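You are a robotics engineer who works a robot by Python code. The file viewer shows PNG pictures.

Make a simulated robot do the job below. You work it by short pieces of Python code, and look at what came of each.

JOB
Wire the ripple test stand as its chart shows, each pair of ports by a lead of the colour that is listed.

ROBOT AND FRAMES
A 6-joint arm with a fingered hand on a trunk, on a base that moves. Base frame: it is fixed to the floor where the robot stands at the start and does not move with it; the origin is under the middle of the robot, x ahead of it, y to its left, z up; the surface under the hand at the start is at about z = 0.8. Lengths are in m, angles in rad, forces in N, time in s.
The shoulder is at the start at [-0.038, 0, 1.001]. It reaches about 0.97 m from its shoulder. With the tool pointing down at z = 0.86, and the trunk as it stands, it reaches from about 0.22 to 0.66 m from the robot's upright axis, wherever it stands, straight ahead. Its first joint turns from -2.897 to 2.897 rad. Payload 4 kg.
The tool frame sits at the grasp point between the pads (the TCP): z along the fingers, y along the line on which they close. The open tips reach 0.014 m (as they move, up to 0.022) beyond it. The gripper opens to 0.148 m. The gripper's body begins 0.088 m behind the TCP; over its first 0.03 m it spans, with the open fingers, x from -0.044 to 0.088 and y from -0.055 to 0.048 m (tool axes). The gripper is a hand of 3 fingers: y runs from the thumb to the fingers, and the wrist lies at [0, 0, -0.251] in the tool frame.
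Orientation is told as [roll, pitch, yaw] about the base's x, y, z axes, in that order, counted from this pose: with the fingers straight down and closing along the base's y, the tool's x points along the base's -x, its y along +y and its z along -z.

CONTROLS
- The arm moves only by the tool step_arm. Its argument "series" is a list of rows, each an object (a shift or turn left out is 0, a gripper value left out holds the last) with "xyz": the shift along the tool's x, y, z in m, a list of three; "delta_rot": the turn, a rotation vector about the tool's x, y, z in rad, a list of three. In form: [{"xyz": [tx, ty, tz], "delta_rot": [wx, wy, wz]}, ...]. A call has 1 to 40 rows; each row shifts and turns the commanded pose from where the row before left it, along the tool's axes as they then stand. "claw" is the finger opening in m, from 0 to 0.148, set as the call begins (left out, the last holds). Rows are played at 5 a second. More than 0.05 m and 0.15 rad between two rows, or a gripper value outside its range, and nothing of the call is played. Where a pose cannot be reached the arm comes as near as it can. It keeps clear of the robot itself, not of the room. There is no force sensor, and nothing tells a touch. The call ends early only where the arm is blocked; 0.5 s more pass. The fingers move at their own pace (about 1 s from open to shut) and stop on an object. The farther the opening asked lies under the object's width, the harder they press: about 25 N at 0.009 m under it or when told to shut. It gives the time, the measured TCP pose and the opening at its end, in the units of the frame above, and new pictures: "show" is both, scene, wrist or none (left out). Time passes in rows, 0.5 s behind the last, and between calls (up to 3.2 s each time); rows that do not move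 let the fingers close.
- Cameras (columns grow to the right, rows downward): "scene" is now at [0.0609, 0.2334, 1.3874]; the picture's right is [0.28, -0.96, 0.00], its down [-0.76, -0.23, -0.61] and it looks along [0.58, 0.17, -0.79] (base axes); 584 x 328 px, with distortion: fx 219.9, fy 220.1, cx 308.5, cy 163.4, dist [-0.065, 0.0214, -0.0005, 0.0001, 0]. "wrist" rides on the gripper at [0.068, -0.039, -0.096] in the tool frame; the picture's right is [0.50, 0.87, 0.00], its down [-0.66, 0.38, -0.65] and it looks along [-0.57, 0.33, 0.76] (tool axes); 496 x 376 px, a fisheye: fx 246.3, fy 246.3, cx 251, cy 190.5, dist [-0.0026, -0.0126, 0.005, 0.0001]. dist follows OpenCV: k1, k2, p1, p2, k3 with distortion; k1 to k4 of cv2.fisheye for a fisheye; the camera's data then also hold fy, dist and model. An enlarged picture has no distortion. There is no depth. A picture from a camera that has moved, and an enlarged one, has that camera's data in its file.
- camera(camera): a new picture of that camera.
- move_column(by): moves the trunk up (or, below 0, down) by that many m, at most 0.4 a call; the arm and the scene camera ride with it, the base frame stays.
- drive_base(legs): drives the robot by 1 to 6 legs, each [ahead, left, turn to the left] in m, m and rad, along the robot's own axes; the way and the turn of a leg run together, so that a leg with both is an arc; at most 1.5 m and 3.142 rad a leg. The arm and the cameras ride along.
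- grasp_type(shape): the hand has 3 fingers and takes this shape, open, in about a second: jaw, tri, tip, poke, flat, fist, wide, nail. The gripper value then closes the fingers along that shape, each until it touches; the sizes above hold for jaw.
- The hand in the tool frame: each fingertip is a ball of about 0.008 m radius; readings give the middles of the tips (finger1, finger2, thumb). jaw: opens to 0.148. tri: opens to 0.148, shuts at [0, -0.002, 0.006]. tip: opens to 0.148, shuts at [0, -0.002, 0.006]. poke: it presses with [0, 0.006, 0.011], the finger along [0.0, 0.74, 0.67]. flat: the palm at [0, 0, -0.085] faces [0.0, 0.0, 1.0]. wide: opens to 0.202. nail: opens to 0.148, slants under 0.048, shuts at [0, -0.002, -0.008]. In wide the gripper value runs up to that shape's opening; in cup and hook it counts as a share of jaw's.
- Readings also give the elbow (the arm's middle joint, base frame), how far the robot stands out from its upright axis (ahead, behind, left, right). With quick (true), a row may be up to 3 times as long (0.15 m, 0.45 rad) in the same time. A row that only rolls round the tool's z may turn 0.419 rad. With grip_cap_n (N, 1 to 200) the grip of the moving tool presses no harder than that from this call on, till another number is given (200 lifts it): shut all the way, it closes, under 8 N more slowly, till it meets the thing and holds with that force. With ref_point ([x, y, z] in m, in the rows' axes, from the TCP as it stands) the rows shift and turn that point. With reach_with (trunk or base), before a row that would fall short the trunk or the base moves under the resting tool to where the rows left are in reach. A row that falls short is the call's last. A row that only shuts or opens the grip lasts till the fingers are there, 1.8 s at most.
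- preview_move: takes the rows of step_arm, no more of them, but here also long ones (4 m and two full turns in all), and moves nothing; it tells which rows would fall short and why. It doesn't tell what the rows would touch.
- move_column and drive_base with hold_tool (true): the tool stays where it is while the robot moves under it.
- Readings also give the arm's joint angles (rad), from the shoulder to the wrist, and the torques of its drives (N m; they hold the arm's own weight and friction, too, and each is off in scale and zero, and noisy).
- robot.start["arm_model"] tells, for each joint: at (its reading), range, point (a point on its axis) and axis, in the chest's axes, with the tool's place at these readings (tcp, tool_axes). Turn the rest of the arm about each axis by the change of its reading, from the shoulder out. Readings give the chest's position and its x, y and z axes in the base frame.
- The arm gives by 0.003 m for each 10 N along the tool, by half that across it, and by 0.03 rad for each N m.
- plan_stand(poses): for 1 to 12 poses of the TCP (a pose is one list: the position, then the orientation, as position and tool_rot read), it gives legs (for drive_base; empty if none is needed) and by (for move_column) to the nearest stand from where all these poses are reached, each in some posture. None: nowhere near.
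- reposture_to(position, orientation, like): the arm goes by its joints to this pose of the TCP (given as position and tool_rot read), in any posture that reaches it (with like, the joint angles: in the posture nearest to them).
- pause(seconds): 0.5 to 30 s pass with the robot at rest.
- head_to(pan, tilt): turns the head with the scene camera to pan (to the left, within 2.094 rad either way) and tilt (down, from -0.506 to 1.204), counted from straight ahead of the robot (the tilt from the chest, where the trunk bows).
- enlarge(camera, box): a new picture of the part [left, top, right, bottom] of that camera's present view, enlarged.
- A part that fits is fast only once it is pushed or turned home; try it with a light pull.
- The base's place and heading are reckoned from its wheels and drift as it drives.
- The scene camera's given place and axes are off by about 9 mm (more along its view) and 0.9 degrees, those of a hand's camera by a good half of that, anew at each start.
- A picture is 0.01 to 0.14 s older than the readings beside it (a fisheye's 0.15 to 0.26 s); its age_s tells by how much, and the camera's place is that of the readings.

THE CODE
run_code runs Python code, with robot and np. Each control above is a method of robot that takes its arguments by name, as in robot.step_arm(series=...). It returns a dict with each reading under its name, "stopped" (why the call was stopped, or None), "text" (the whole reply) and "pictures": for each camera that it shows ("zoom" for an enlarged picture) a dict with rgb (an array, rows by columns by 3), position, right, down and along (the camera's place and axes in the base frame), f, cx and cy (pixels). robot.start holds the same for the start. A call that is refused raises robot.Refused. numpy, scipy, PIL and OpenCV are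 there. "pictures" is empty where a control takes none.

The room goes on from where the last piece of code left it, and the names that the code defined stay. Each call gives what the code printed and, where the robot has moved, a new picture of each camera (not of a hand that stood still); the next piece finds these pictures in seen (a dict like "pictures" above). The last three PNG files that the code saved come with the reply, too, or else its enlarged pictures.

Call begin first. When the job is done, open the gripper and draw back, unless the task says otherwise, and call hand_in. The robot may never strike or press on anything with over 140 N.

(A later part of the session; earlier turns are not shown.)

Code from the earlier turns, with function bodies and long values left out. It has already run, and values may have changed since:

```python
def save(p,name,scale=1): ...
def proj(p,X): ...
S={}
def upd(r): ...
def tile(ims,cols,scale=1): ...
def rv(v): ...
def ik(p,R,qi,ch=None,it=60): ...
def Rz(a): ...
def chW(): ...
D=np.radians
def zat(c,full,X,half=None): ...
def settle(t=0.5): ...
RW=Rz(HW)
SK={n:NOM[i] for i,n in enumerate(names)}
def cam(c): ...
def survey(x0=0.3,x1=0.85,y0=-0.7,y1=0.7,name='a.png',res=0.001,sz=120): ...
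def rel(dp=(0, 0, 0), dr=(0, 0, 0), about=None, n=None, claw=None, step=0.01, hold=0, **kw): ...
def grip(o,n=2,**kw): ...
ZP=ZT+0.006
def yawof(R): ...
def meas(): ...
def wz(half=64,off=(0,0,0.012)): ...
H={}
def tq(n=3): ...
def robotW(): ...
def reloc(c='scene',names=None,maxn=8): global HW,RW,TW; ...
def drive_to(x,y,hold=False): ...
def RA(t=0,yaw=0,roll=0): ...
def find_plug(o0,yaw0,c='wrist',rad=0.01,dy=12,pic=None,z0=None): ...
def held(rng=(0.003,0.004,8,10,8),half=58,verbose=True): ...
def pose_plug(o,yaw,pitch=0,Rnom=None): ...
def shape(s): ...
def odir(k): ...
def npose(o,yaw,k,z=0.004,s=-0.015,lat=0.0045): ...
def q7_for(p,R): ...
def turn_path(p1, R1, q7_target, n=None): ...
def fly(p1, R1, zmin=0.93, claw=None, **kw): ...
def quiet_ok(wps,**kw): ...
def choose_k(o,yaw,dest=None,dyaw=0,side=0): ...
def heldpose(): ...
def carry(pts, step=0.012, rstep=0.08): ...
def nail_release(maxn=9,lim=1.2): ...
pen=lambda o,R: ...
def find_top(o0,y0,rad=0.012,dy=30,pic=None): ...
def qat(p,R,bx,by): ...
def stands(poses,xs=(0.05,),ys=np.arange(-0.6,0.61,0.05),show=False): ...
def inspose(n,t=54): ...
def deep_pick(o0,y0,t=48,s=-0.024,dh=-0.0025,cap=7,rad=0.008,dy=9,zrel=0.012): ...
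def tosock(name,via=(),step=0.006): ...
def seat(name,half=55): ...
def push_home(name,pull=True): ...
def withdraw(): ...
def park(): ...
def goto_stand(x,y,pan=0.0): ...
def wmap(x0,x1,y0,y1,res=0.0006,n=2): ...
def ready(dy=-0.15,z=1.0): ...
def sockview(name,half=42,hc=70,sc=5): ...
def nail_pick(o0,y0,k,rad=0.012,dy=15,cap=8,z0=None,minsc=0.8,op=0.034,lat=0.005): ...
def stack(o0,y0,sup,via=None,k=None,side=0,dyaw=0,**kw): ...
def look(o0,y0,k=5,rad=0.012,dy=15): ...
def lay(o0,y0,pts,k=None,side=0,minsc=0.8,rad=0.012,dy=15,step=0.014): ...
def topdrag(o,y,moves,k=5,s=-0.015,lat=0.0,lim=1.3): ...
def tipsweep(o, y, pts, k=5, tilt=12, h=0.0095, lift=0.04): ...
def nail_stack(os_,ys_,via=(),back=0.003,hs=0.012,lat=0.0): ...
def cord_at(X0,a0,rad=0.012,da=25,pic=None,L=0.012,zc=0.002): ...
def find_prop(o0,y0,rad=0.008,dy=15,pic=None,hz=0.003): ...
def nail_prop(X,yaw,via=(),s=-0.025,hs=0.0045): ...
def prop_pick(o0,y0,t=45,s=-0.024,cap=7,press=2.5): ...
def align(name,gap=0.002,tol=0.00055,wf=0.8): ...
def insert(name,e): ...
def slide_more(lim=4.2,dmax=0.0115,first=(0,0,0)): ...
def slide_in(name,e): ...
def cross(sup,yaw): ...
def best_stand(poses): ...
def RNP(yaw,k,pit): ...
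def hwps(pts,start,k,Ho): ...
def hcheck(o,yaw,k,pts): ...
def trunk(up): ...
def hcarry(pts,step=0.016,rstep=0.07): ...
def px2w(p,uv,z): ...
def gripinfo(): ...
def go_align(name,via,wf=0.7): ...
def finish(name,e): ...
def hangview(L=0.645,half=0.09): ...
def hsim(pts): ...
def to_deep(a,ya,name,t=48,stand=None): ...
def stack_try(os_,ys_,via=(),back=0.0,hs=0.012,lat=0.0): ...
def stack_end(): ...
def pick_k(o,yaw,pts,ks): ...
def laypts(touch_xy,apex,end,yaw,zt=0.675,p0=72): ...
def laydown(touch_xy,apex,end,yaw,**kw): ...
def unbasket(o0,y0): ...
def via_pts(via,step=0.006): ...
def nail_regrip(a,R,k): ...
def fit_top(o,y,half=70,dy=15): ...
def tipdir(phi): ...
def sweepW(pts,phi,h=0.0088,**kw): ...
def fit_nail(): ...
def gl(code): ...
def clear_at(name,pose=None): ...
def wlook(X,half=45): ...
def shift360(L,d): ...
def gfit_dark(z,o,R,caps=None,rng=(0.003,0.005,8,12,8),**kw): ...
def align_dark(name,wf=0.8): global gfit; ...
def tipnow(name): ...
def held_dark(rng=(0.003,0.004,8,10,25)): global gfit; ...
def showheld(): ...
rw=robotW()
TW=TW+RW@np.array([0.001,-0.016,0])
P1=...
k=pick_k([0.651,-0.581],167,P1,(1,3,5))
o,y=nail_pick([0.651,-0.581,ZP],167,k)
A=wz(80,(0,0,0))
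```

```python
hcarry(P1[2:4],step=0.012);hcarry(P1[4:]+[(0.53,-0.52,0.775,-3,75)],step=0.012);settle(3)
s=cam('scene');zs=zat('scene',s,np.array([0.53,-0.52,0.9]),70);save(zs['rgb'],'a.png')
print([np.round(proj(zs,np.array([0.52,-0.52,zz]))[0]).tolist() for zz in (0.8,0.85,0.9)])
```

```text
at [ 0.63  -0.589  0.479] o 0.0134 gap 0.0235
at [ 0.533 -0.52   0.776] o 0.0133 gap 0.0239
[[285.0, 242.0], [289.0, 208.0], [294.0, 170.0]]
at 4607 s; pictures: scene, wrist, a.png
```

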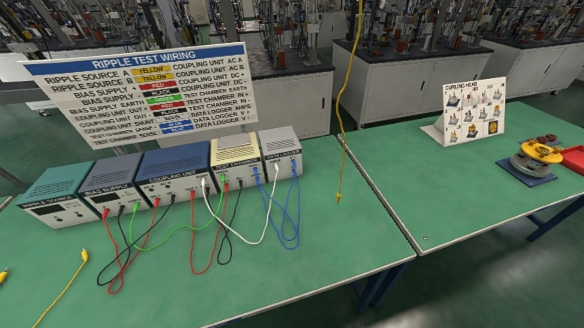

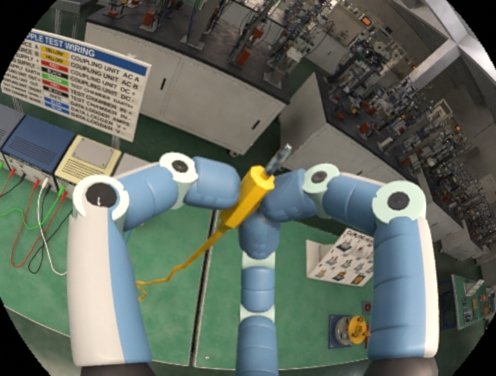

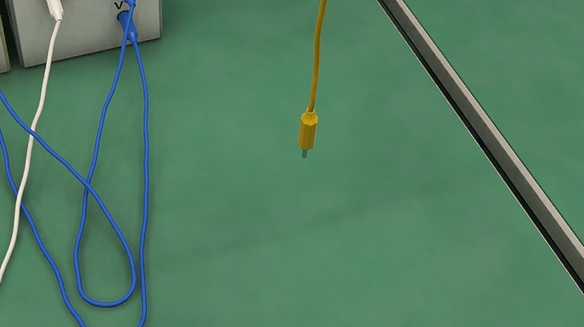

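```python
drive_to(0.055,0.0);upd(robot.head_to(pan=0.0,tilt=0.72));settle();reloc('scene')
drive_to(0.06,0.47);upd(robot.head_to(pan=-0.1,tilt=0.72));settle(2);reloc('scene')
m=survey(0.3,0.82,0.1,0.68,'a.png',0.0008)
H0,A_,B_=laypts((0.70,0.56),(0.36,0.48),(0.665,0.478),7);print(hsim(H0+A_+B_),S['o'])
```

```text
robot [ 0.0612  0.0099 -0.0113] [0.48, 0.3, 0.357, 0.26]
reloc ['ACA', 'ACB', 'B', 'A'] d mm [ 1.3 -0.2  0. ] yaw -0.0083 rms 0.15 robot [ 0.0615  0.0041 -0.003 ]
robot [ 0.0509  0.4721 -0.001 ] [0.48, 0.3, 0.336, 0.26]
reloc ['A', 'B', 'ACA', 'ACB'] d mm [-4.1 -1.7 -0. ] yaw -0.0062 rms 0.20 robot [0.0533 0.4694 0.0052]
sim ok True res 0.0 margins [2.71   0.792  0.2047 2.7243 1.0846 1.3866] jump 0.07 qend [-0.0022  0.8144  0.      1.2394 -0.0005  0.9225  1.4542]
q6 min 0.49 q7 1.33 1.62
True 0.0133
at 4623 s; pictures: scene, wrist, a.png
```

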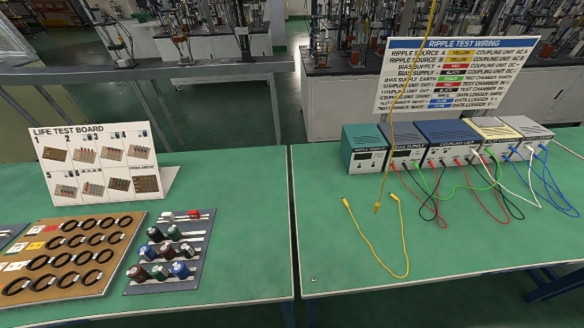

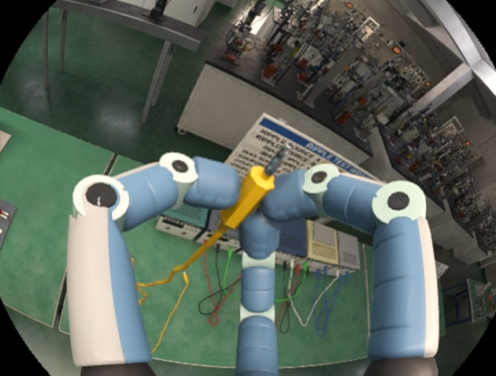

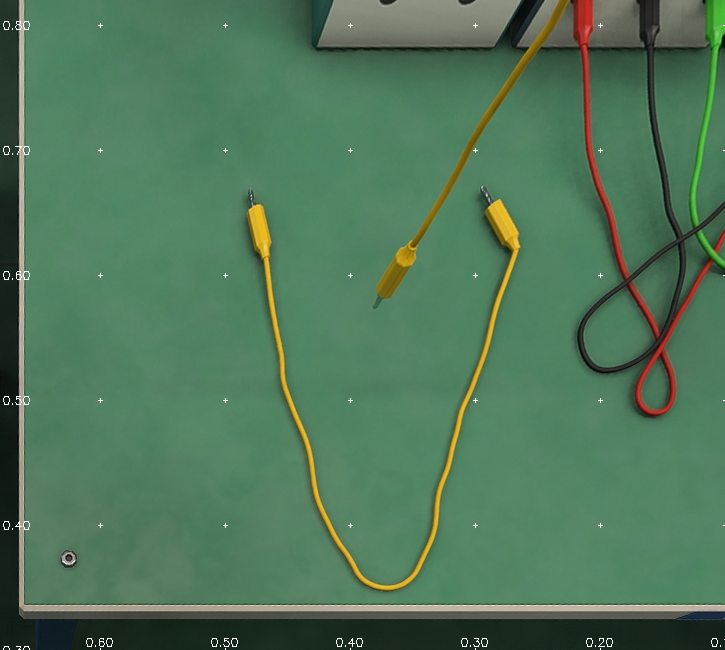

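```python
hcarry(H0,step=0.007);settle(3);hcarry(A_,step=0.005);hcarry(B_[:-1]+[(0.655,0.508,0.035,7,0)],step=0.011)
o,y,inf=find_plug([0.653,0.476],10,rad=0.008,dy=12);print(o,y,inf);SUP=(o,y);A=S['ov']
a,R,im=fit_nail();save(tile([A,im],2),'a.png',0.8)
m=survey(0.3,0.82,0.1,0.68,'b.png',0.0008)
```

```text
at [0.701 0.56  0.701] o 0.0133 gap 0.0239
at [0.592 0.534 0.613] o 0.0133 gap 0.0239
at [0.656 0.51  0.034] o 0.0133 gap 0.0239
[0.6516 0.4766 0.8065] 14.928822641985725 {'sc': np.float64(1.52), 'dz': np.float64(-1.1), 'pitch': np.float64(-0.3)}
H [0.6562 0.5097 0.8403] 6.9 tips z 0.8425 tcp z 0.8326 fit [0.6536 0.5061 0.8382] [-2.7  0.6  5.9] 1.38
at 4658 s; pictures: scene, wrist, a.png, b.png
```

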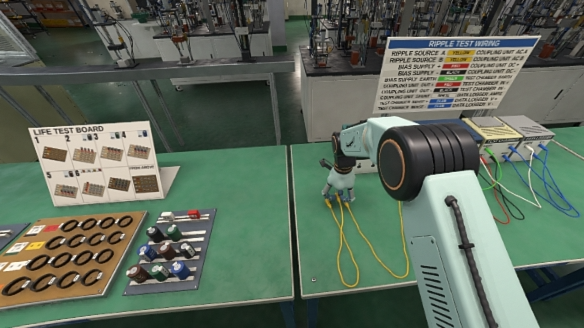

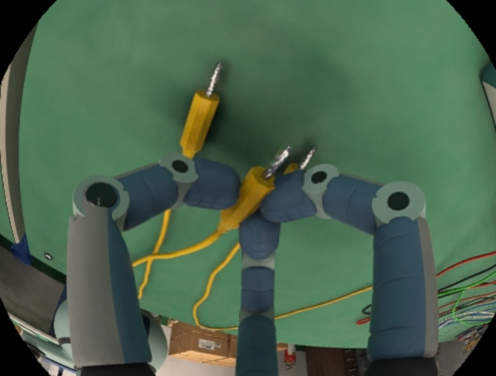

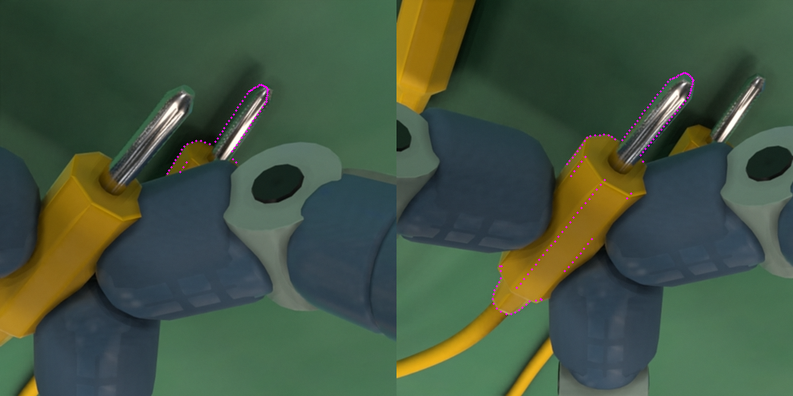

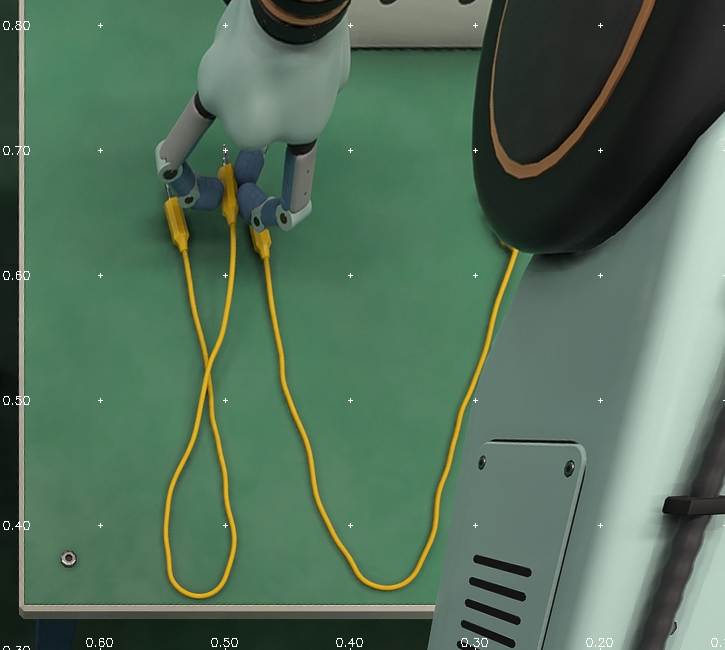

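```python
P2=[(0.63,0.48,0.1,0,5),(0.54,0.42,0.2,-10,15),(0.47,0.37,0.25,-15,22),(0.50,0.39,0.22,0,18),(0.57,0.43,0.14,10,8),(0.63,0.455,0.07,12,0),(0.662,0.462,0.04,11,0)]
assert hsim(P2);hcarry(P2,step=0.009)
o,y,inf=find_plug([0.653,0.476],11,rad=0.006,dy=9);print(o,y,inf);A=S['ov']
a,R,im=fit_nail();save(tile([A,im],2),'a.png',0.8)
m=survey(0.3,0.82,0.1,0.68,'b.png',0.0008)
```

```text
sim ok True res 0.0 margins [2.6209 1.2665 0.3988 2.6725 1.075  1.3417] jump 0.1 qend [0.0253 0.793  0.     1.2514 0.0051 0.9321 1.3539]
q6 min 0.54 q7 1.21 1.66
at [0.662 0.462 0.041] o 0.0133 gap 0.0239
[0.6512 0.4768 0.8065] 12.460219216905445 {'sc': np.float64(1.85), 'dz': np.float64(0.0), 'pitch': np.float64(-0.4)}
H [0.6618 0.4617 0.8476] 10.9 tips z 0.8497 tcp z 0.8398 fit [0.6597 0.4591 0.8464] [-4.  -1.7 10.7] 1.25
at 4674 s; pictures: scene, wrist, a.png, b.png
```

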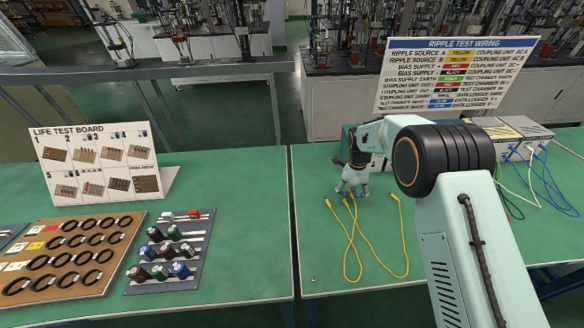

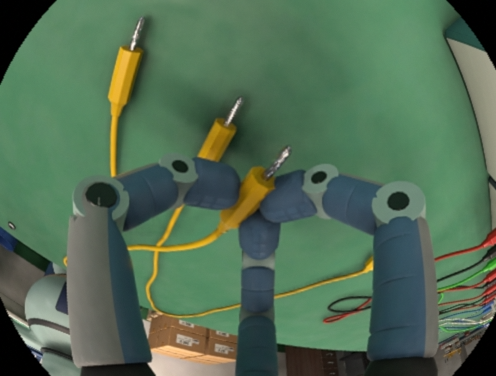

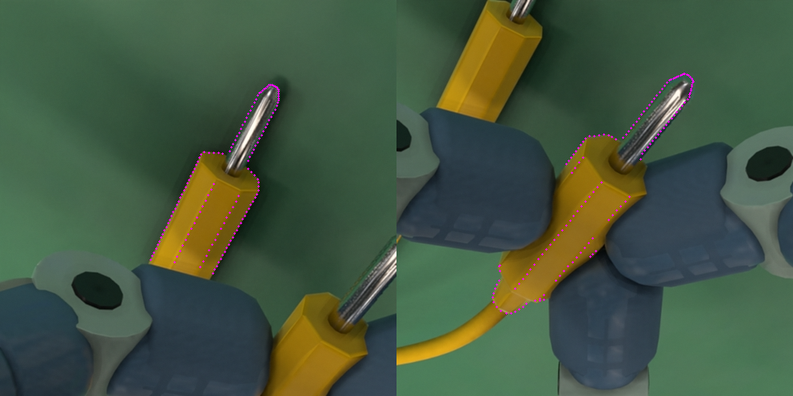

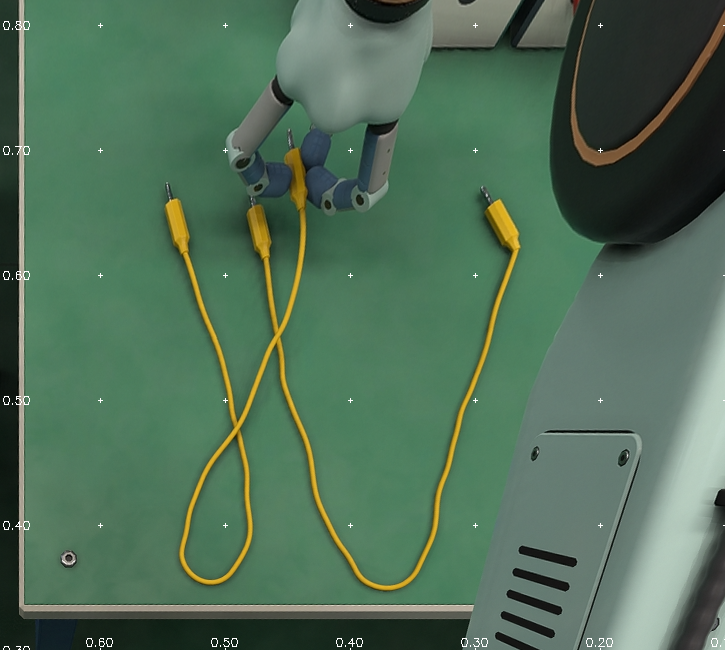

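```python
o,y,inf=find_plug([0.661,0.543],14,rad=0.008,dy=9);print(o,y,inf);SUP=(o,y)
pc,Rc=meas();H['o']=H['o']+Rc.T@np.array([-0.0018,-0.0018,0])
carry([(0.66,0.52,0.07,8),(0.655,0.575,0.09,12),(0.665,0.56,0.045,10),(SUP[0][0]+0.002,SUP[0][1],0.024,8)],step=0.008)
m=survey(0.3,0.82,0.3,0.68,'b.png',0.0007)
```

```text
[0.6559 0.543  0.8065] 14.08384398225982 {'sc': np.float64(1.79), 'dz': np.float64(-0.3), 'pitch': np.float64(-0.3)}
carried [0.659  0.5428 0.8299] o 0.0133 gap 0.0239
at 4680 s; pictures: scene, wrist, b.png
```

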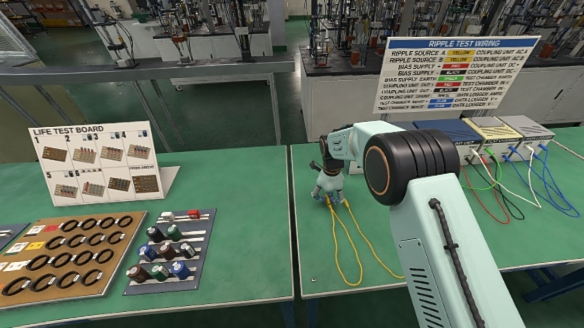

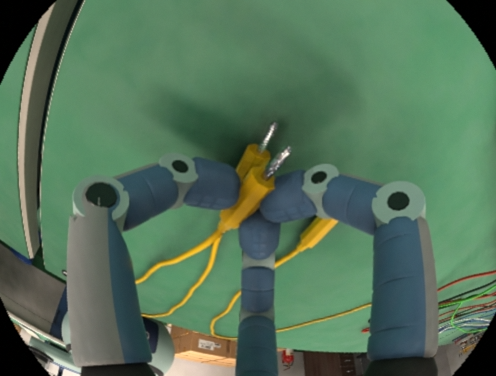

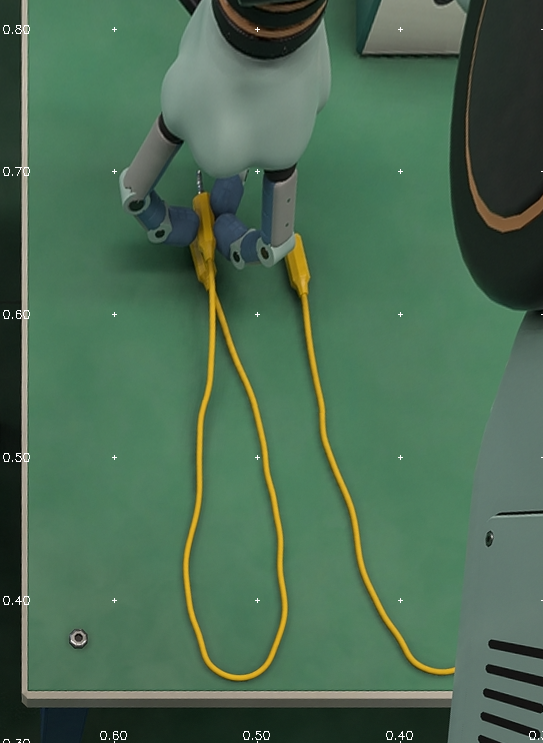

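```python
tg,_=cross(SUP,6);stack_try(tg,6.5)
a,R,im=fit_top(tg,5);save(im,'b.png',0.7)
```

```text
carried [0.6558 0.5404 0.8284] o 0.0133 gap 0.0239
stack at [0.6565 0.542  0.8167] 5.9 target [0.6563 0.5409 0.8065]
top [0.6573 0.54   0.8178] [-6.  -0.2  2.3] 1.67 centre vs support s,lat,h [ 0.9 -0.2 11.2]
at 4690 s; pictures: scene, wrist, a.png, b.png
```

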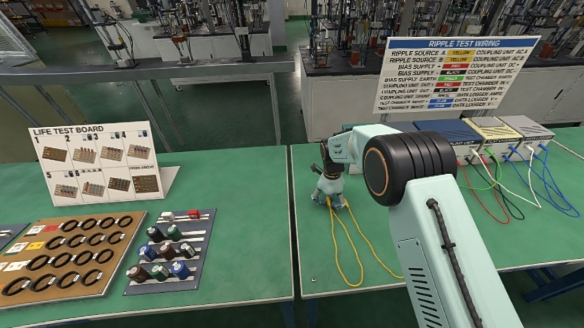

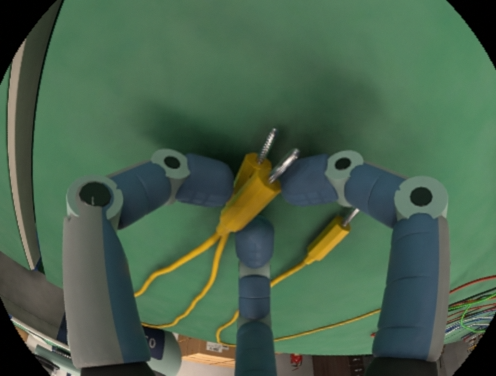

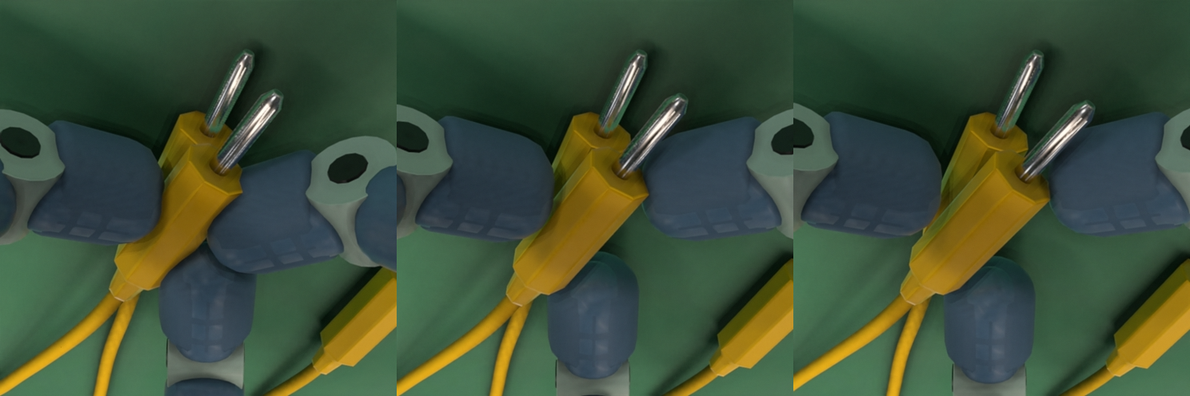

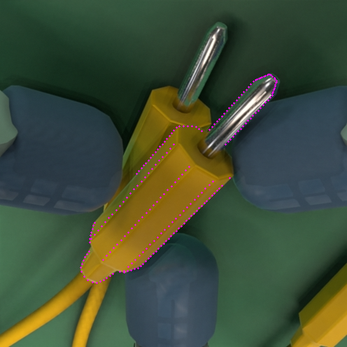

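```python
ims=[]
for g_ in (0.029,0.033):
    grip(g_,3);settle(1);a,R,im=fit_top(a,yawof(R));ims.append(im)
    d_=Rz(D(SUP[1])).T@(a-0.02*R[:,0]-SUP[0])
    if abs(d_[1])>0.0035 or yawof(R)<-10: break
save(tile(ims,2),'a.png',0.8)
```

```text
top [0.6578 0.5385 0.818 ] [-5.1 -0.  -1. ] 1.74 centre vs support s,lat,h [ 1.3 -1.  11.5]
top [0.6578 0.5384 0.818 ] [-4.7 -0.  -1.2] 1.67 centre vs support s,lat,h [ 1.3 -1.  11.5]
at 4694 s; pictures: scene, wrist, a.png
```

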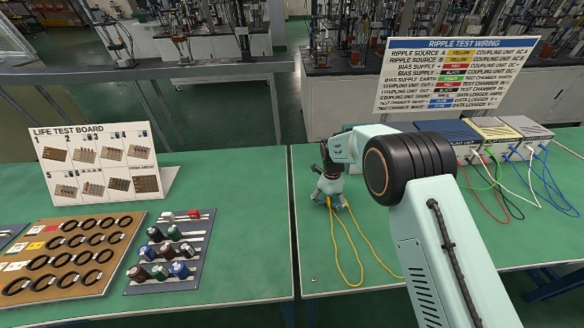

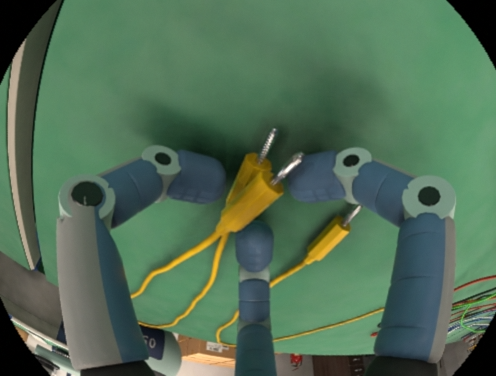

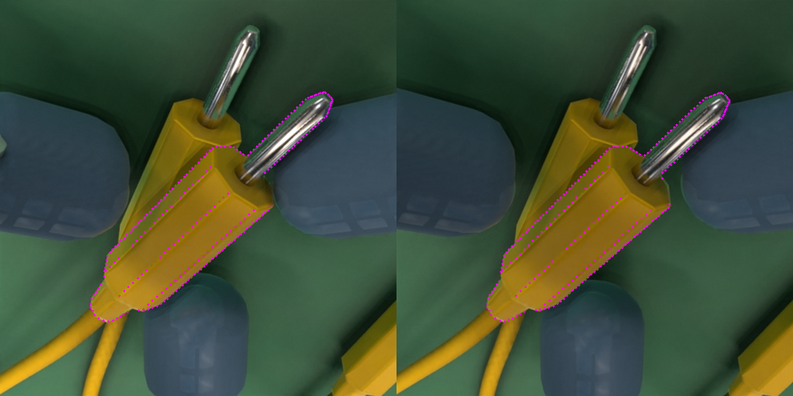

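```python
def lift_off(a,ya):
    rel([0,0,0.012],step=0.003);rel([0,0,0.023],step=0.005);grip(0.075);settle();S.pop('yawu',None)
    a,R,sc=find_top(a,ya,dy=12);save(S['ov'],'b.png',0.6)
    if a[2]<ZP+0.0095 or sc<0.9: raise RuntimeError('not on top')
    return a,yawof(R)
a,ya=lift_off(a,yawof(R))
to_deep(a,ya,'B');sc=deep_pick(a,ya,dh=-0.0035);print(gripinfo())
```

```text
top [0.6567 0.5384 0.8192] [-4.8 -1.6 -0.2] sc 1.44
chest [0.0073 0.4671 0.8848]
[[1.24, 0.06, 0.05], [1.2, 0.0, 0.1], [1.13, 0.06, 0.0], [1.13, 0.0, 0.05]]
robot [ 0.0606  0.0398 -0.0118] [0.535, 0.312, 0.343, 0.26]
reloc ['ACA', 'ACB', 'A'] d mm [ 1.4 -5.1  0. ] yaw -0.0039 rms 0.14 robot [ 0.0596  0.042  -0.0079]
top [0.6584 0.5369 0.8185] [-4.1 -0.2 -1.2] sc 1.67
around z 0.8235 tiph [0.0317 0.0117 0.0124] rho [0.0179 0.019  0.0176] tz [0.007  0.006  0.0063] o 0.0185 tq [-21.31, -6.99] -0.24 tilt 48.0
closed z 0.8246 tiph [0.03   0.0161 0.0159] rho [0.0116 0.0133 0.0135] tz [0.0041 0.0054 0.0049] o 0.014 tq [-20.17, -6.01] -0.34 tilt 48.1
held [0.658  0.5352 0.8309] [ 6.5 11.9 -3.6] sc 1.82 side s,y,h [-22.7 -11.   -2.4 -22.6  12.2  -5.2] top [-13.7   3.1  12.1] o 0.0156
(np.float64(-0.0037281584347600783), np.float64(-0.022649517518709986))
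at 4736 s; pictures: scene, wrist, b.png, a.png
```

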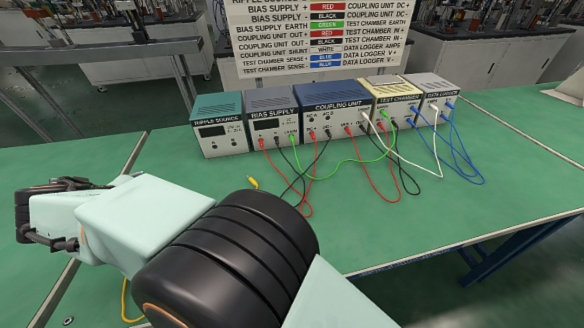

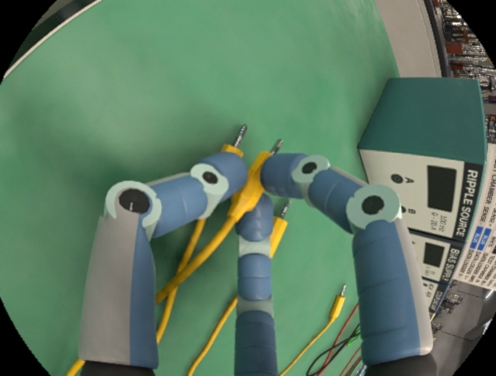

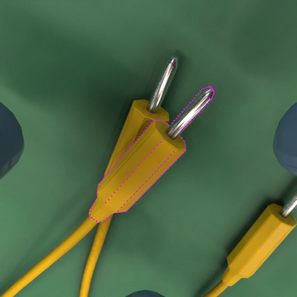

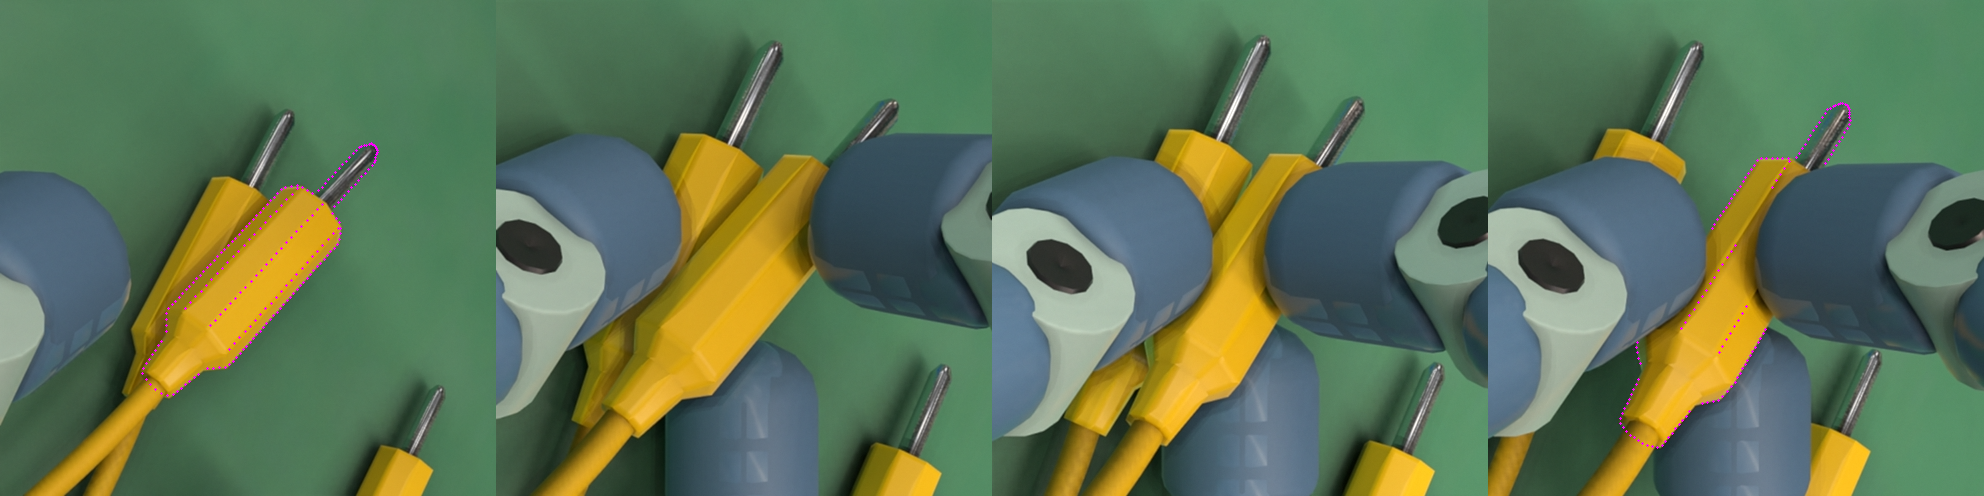

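```python
rel([0,0,0.02],step=0.004);settle(1);o,R,sc=held();clear_at('B')
e=go_align('B',via=[(0.665,0.5,0.875,-4),(0.69,0.39,0.875,-3),(0.725,0.328,0.858,0)],wf=0.7)
```

```text
held [0.6579 0.5352 0.8478] [ 6.  12.  -3.3] sc 1.77 side s,y,h [-22.7 -10.7  -2.7 -23.5  13.1  -4.5] top [-13.8   3.4  13.1] o 0.0138
[0.771 0.327 0.861] [0.747 0.326 0.91 ] table 0.049 panel 0.003 plug 0.070 BP
[0.761 0.314 0.842] [0.714 0.287 0.853] table 0.031 panel 0.013 plug 0.036 BP
[0.76  0.339 0.843] [0.712 0.364 0.853] table 0.031 panel 0.013 plug 0.081 BP
cam [0.6998 0.3931 0.9266] tilt 59.88509076062762
grip h -3.5 s -23.1
held [0.6648 0.5007 0.8751] [ 6.2  0.6 -4. ] sc 1.83 side s,y,h [-22.4  -9.9  -3.1 -23.4  12.8  -4.9] top [-13.8   3.3  12.9] o 0.0138
sim ok False res 0.0 margins [1.9183 1.4735 0.9521 1.2246 1.0801 0.0382] jump 0.06 qend [-0.7731  0.3947  0.      1.6136 -1.6377  0.7524  2.9638]
Traceback (most recent call last):
  File "code293", line 2, in <module>
    e=go_align('B',via=[(0.665,0.5,0.875,-4),(0.69,0.39,0.875,-3),(0.725,0.328,0.858,0)],wf=0.7)
  File "code169", line 7, in go_align
    tosock(name,via=via);e=align(name,wf=wf)
    ~~~~~~^^^^^^^^^^^^^^
  File "code84", line 4, in tosock
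    p,R=pose_plug(np.array(v[:3]),v[3],v[4] if len(v)>4 else 0);safe([(p,R)],step=step,rstep=0.04);settle()
                                                                ~~~~^^^^^^^^^^^^^^^^^^^^^^^^^^^^^^
  File "code13", line 20, in safe
    if not ok: raise RuntimeError('path not ok')
               ^^^^^^^^^^^^^^^^^^^^^^^^^^^^^^^^^
RuntimeError: path not ok
at 4741 s; pictures: scene, wrist, 8878_zoom.png, 8882_zoom.png
```

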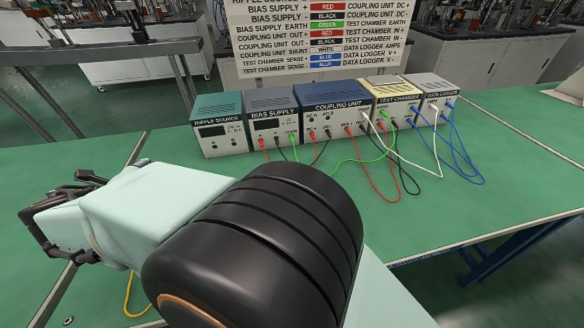

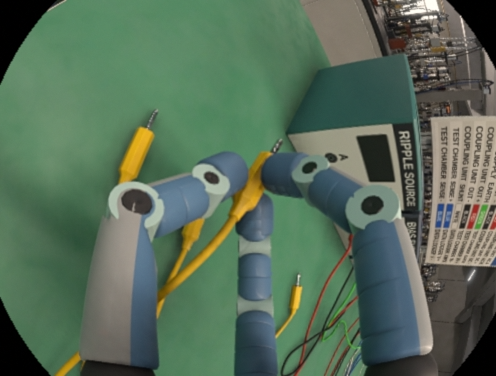

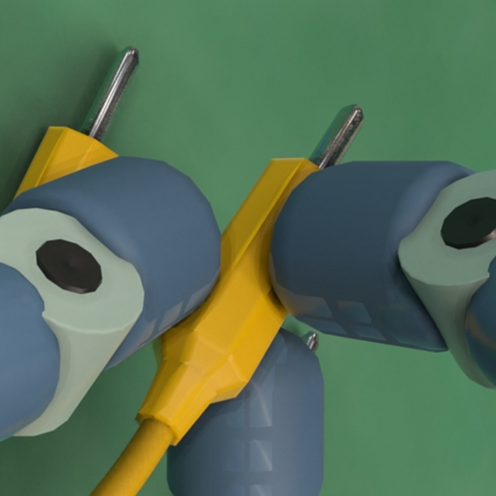

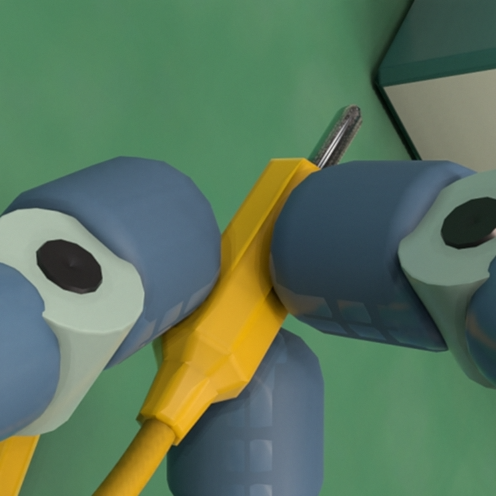

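```python
print(S['q'].round(2));ch=chW();rw=robotW()
for by in (0.04,-0.05,-0.12,-0.2):
    for roll in (0,-12,12):
        out=[]
        for X in ([0.665,0.5,0.875],SK['B']):
            p_,R_=pose_plug(np.array(X),0);R2=rv([D(roll),0,0])@R_;p2=np.array(X)-R2@H['o']
            q_,e_=ik(p2,R2,S['q'].copy(),(ch[0]+[0,by-rw[1],0],ch[1]),60);out.append((np.round(q_,2).tolist(),round(e_,4)))
        print(by,roll,out)
```

```text
[-0.94  0.59  0.    1.31 -1.46  0.93  2.81]
0.04 0 [([-0.93, 0.55, 0.0, 1.37, -1.52, 0.85, 2.84], np.float64(0.0)), ([-0.54, 0.48, 0.0, 1.49, -1.74, 0.5, 2.94], np.float64(0.0))]
0.04 -12 [([-0.96, 0.62, 0.0, 1.27, -1.46, 0.98, 2.59], np.float64(0.0)), ([-0.58, 0.53, 0.0, 1.43, -1.64, 0.63, 2.67], np.float64(0.0))]
0.04 12 [([-0.9, 0.5, 0.0, 1.47, -1.64, 0.73, 3.13], np.float64(0.0)), ([-0.5, 0.46, 0.0, 1.54, -1.98, 0.38, 3.34], np.float64(0.0))]
-0.05 0 [([-1.01, 0.79, 0.0, 0.95, -1.36, 0.96, 2.62], np.float64(0.0)), ([-0.67, 0.63, 0.0, 1.24, -1.53, 0.61, 2.74], np.float64(0.0))]
-0.05 -12 [([-1.04, 0.9, 0.0, 0.76, -1.32, 1.1, 2.35], np.float64(0.0)), ([-0.71, 0.68, 0.0, 1.15, -1.46, 0.75, 2.49], np.float64(0.0))]
-0.05 12 [([-0.99, 0.72, 0.0, 1.1, -1.45, 0.82, 2.91], np.float64(0.0)), ([-0.64, 0.59, 0.0, 1.33, -1.68, 0.48, 3.06], np.float64(0.0))]
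-0.12 0 [([-1.07, 1.0, 0.0, 0.57, -1.25, 1.04, 2.43], np.float64(0.0079)), ([-0.76, 0.78, 0.0, 0.97, -1.36, 0.71, 2.56], np.float64(0.0))]
-0.12 -12 [([-1.08, 1.04, 0.0, 0.51, -1.25, 1.16, 2.24], np.float64(0.0305)), ([-0.79, 0.86, 0.0, 0.82, -1.32, 0.86, 2.31], np.float64(0.0))]
-0.12 12 [([-1.05, 0.98, 0.0, 0.61, -1.26, 0.93, 2.63], np.float64(0.0)), ([-0.73, 0.72, 0.0, 1.09, -1.47, 0.57, 2.86], np.float64(0.0))]
-0.2 0 [([-1.12, 1.06, 0.0, 0.51, -1.2, 1.05, 2.4], np.float64(0.075)), ([-0.84, 1.14, 0.0, 0.28, -1.08, 0.9, 2.16], np.float64(0.0102))]
-0.2 -12 [([-1.13, 1.07, 0.0, 0.51, -1.22, 1.16, 2.25], np.float64(0.0967)), ([-0.87, 1.04, 0.0, 0.51, -1.2, 0.95, 2.14], np.float64(0.0232))]
-0.2 12 [([-1.1, 1.05, 0.0, 0.51, -1.2, 0.93, 2.57], np.float64(0.0533)), ([-0.82, 0.97, 0.0, 0.63, -1.21, 0.71, 2.54], np.float64(0.0))]
at 4741 s; pictures: none, as the robot has not moved
```

```python
drive_to(0.06,-0.06);settle();reloc('scene');o,R,sc=held()
e=go_align('B',via=[(0.695,0.37,0.872,-3),(0.725,0.328,0.858,0)],wf=0.7)
```

```text
robot [ 0.0595 -0.0602 -0.0009] [0.6, 0.312, 0.56, 0.26]
reloc ['ACA', 'ACB', 'B', 'A'] d mm [ 0.2 -0.8  0.1] yaw -0.0023 rms 0.10 robot [ 0.0599 -0.0613  0.0013]
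held [0.6627 0.3994 0.8752] [ 6.   0.8 -3.9] sc 1.71 side s,y,h [-22.3 -10.   -3.2 -23.4  12.8  -4.9] top [-13.8   3.2  12.9] o 0.0138
grip h -3.9 s -22.8
held [0.6952 0.3706 0.8726] [ 5.1  1.1 -4. ] sc 1.62 side s,y,h [-21.6 -10.6  -4.  -23.1  12.2  -5.4] top [-13.7   2.6  12.5] o 0.0138
held [0.7242 0.3283 0.857 ] [7.  0.  0.9] sc 1.66 side s,y,h [-22.4 -10.   -3.  -23.5  12.8  -5.1] top [-14.3   3.6  13.1] o 0.0137
held [0.7397 0.3252 0.8458] [7.1 0.2 0.5] sc 1.64 side s,y,h [-22.7  -9.7  -2.7 -23.7  13.   -4.9] top [-14.5   3.8  13.3] o 0.0137
e[-11.7   1.4   2. ] p[-5.2 -5.8] r149 df3.8 py[-0.  2.] | e[-2.7  1.6  0.5] p[-0.1 -1.4] r148 df3.5 py[-0.  2.] | e[-2.7  1.6  1.6] p[-0.  -0.3] r148 df3.3 py[-0.  2.] 5
at 4757 s; pictures: scene, wrist, a.png
```

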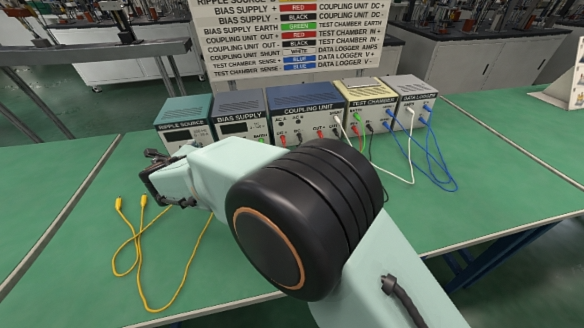

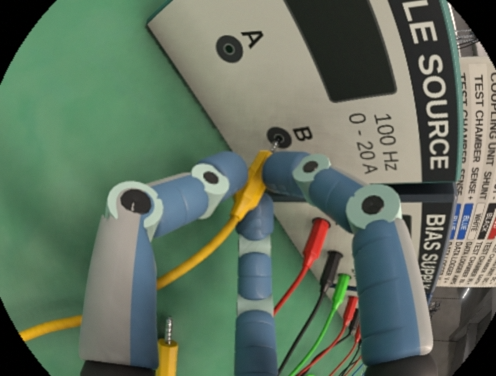

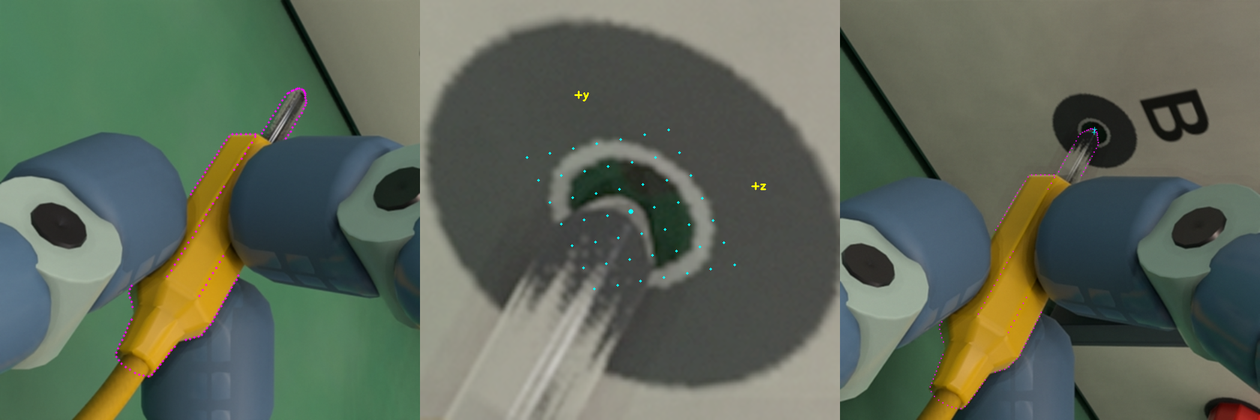

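```python
finish('B',e)
```

```text
0.1 [-0.1 -0.5 -0.2] | 1.4 [ 0.1 -0.5 -0. ] | 2.8 [-0.5 -0.8  0.1] | 4.2 [-0.3 -1.   0.3] | 6.0 [ 0.8 -0.8  0.3] | 6.8 [ 3.1 -0.2  0.2] | 9.1 [ 2.1 -0.7  0.4] | 10.7 [ 1.4 -1.   0.4] | 11.3 [ 2.3 -1.   0.5] | 13.3 [ 4.7 -0.9  0.4] | 0.0145
B gap mm 5.6 lat [-0.   0.1] rpy [ 6.8 -0.  -0. ] sc 1.60 disc True
regrip [-5.5 -0.4  3.2] 0.007 [0.0058 0.0085 0.0129] [[-32.3, 1.5, 9.9], [-34.5, -7.1, 1.4], [-36.0, 10.8, -4.0]]
push [(3.0, 9.0), (2.7, 8.7), (6.6, 5.6), (7.4, 8.0), (7.7, 8.3), (8.6, 10.8), (9.5, 10.4), (10.1, 14.4)]
pull [(8.7, 5.9), (8.4, 3.6), (8.3, 0.7), (8.0, -0.7), (6.9, -3.5)]
B gap mm -0.0 lat [-0.1 -0.1] rpy [ 9.7 -0.6 -0.4] sc 1.88 disc True
['AMP', 'B', 'BE', 'BM', 'BP', 'DCM', 'DCP', 'IM', 'IP', 'OM', 'OP', 'SH', 'SM', 'SP', 'TE', 'VM', 'VP']
at 4810 s; pictures: scene, wrist, a.png
```

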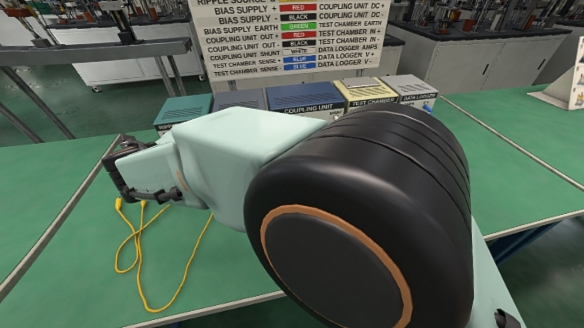

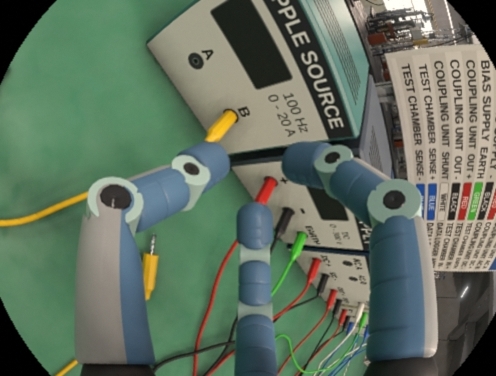

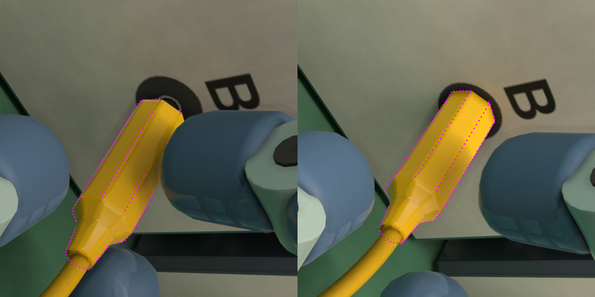

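```python
ready(dy=0.1);ready();goto_stand(0.06,0.42,-0.1);park();shape('nail')
m=survey(0.3,0.82,-0.1,0.68,'a.png',0.0007)
```

```text
robot [ 0.058   0.4218 -0.0087] [0.434, 0.312, 0.352, 0.26]
reloc ['A', 'ACA'] d mm [-1.7 -1.7 -0. ] yaw -0.0042 rms 0.07 robot [ 0.0588  0.4204 -0.0045]
at 4829 s; pictures: scene, wrist, a.png
```

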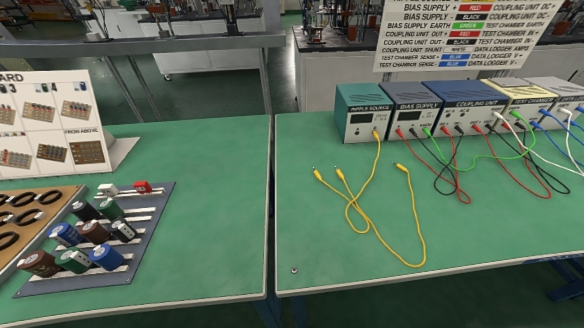

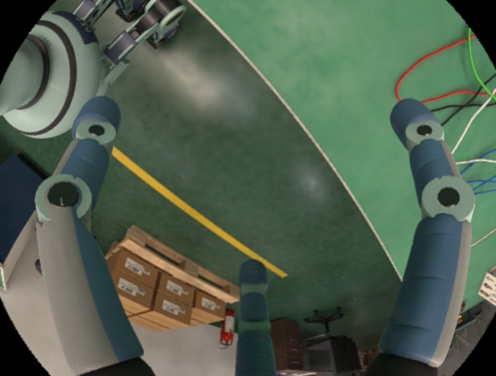

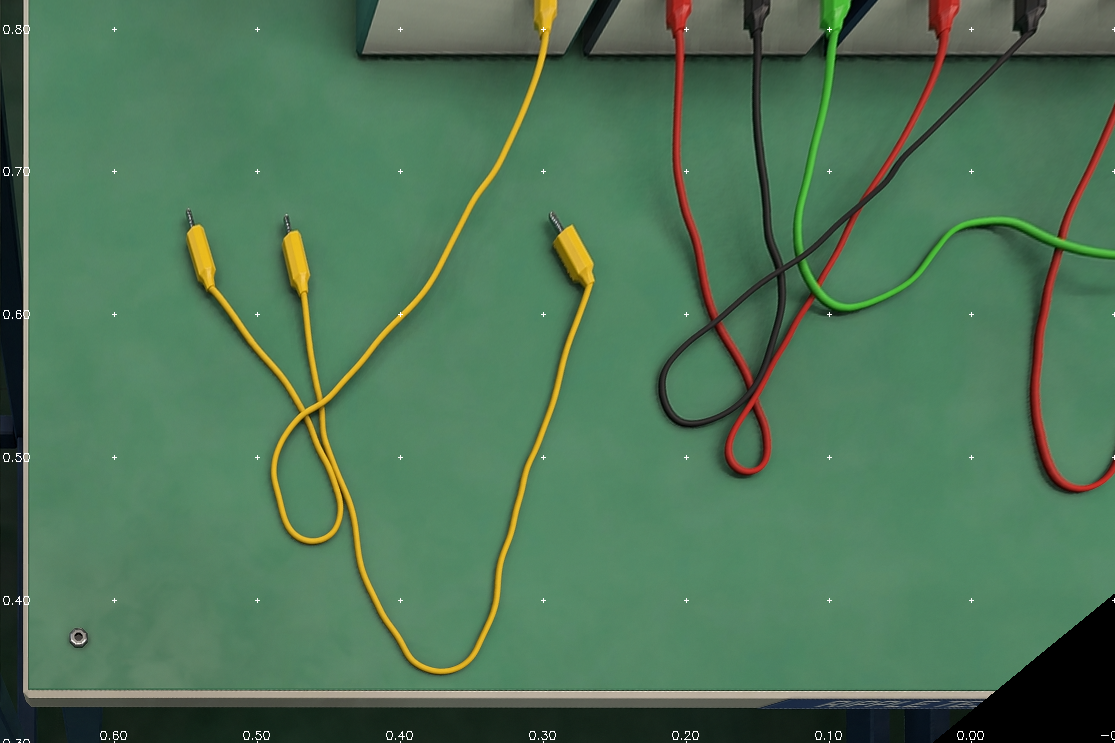

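```python
SUP=look([0.655,0.287],29,k=4)
P2=[(0.655,0.545,0.05,14,0),(0.6,0.56,0.18,20,0),(0.48,0.56,0.3,40,0),(0.41,0.52,0.37,30,10)]
k=pick_k([0.658,0.544],14,P2,(4,0));print(k)
o,y=nail_pick([0.658,0.544,ZP],14,k);S['yawu']=y;S['pit']=0
hcarry(P2,step=0.01);settle(1)
s=cam('scene');save(zat('scene',s,np.array([0.55,0.42,0.92]),110)['rgb'],'a.png')
```

```text
look [0.6562 0.2867 0.8065] 29.0 {'sc': np.float64(1.82), 'dz': np.float64(0.3), 'pitch': np.float64(0.4)}
k 4 True q7 -1.88 -1.57 end -1.73 q6min 1.23
k 0 True q7 0.22 0.52 end 0.37 q6min 1.23
0
found [0.6557 0.5428 0.8065] 16.3 {'sc': np.float64(1.9), 'dz': np.float64(0.2), 'pitch': np.float64(0.3)}
touch z -0.0018 o 0.0167 gap 0.0241 [0.0129 0.0163 0.0181]
at [0.41  0.521 0.37 ] o 0.0166 gap 0.0228
at 4872 s; pictures: scene, wrist, a.png
```

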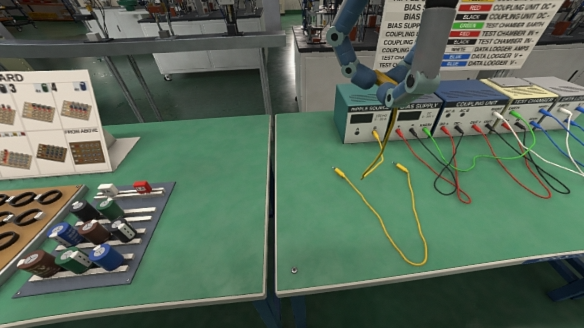

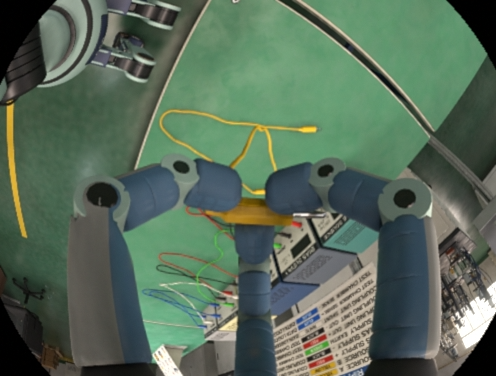

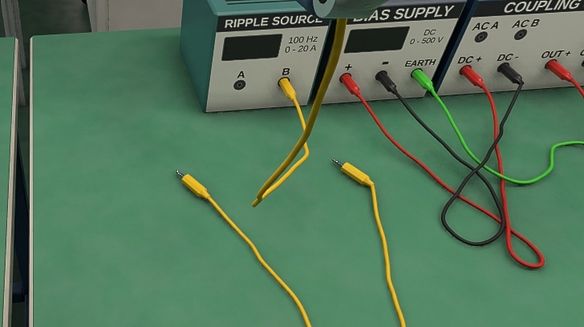

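```python
P2=[(0.40,0.42,0.34,10,8),(0.42,0.33,0.28,0,5),(0.45,0.26,0.22,10,0),(0.52,0.235,0.15,20,0),(0.6,0.255,0.08,27,0),(0.668,0.293,0.035,29,0)]
assert hsim(P2);hcarry(P2,step=0.009)
a,R,im=fit_nail();save(im,'a.png',0.8)
m=survey(0.3,0.82,0.05,0.62,'b.png',0.0008);save(wmap(0.38,0.78,0.1,0.52,res=0.0008,n=3),'c.png')
```

```text
sim ok True res 0.0 margins [2.3645 1.09   1.0306 2.7398 0.2251 2.6309] jump 0.08 qend [ 0.2298  0.5005  0.      1.0715  0.0564  1.333  -0.2222]
q6 min 1.32 q7 -0.3 0.37
at [0.667 0.294 0.035] o 0.0167 gap 0.0237
H [0.6669 0.2939 0.8417] 28.5 tips z 0.8437 tcp z 0.8343 fit [0.6712 0.2934 0.8426] [-6.3  0.3 24.7] 2.2
at 4888 s; pictures: scene, wrist, a.png, b.png, c.png
```

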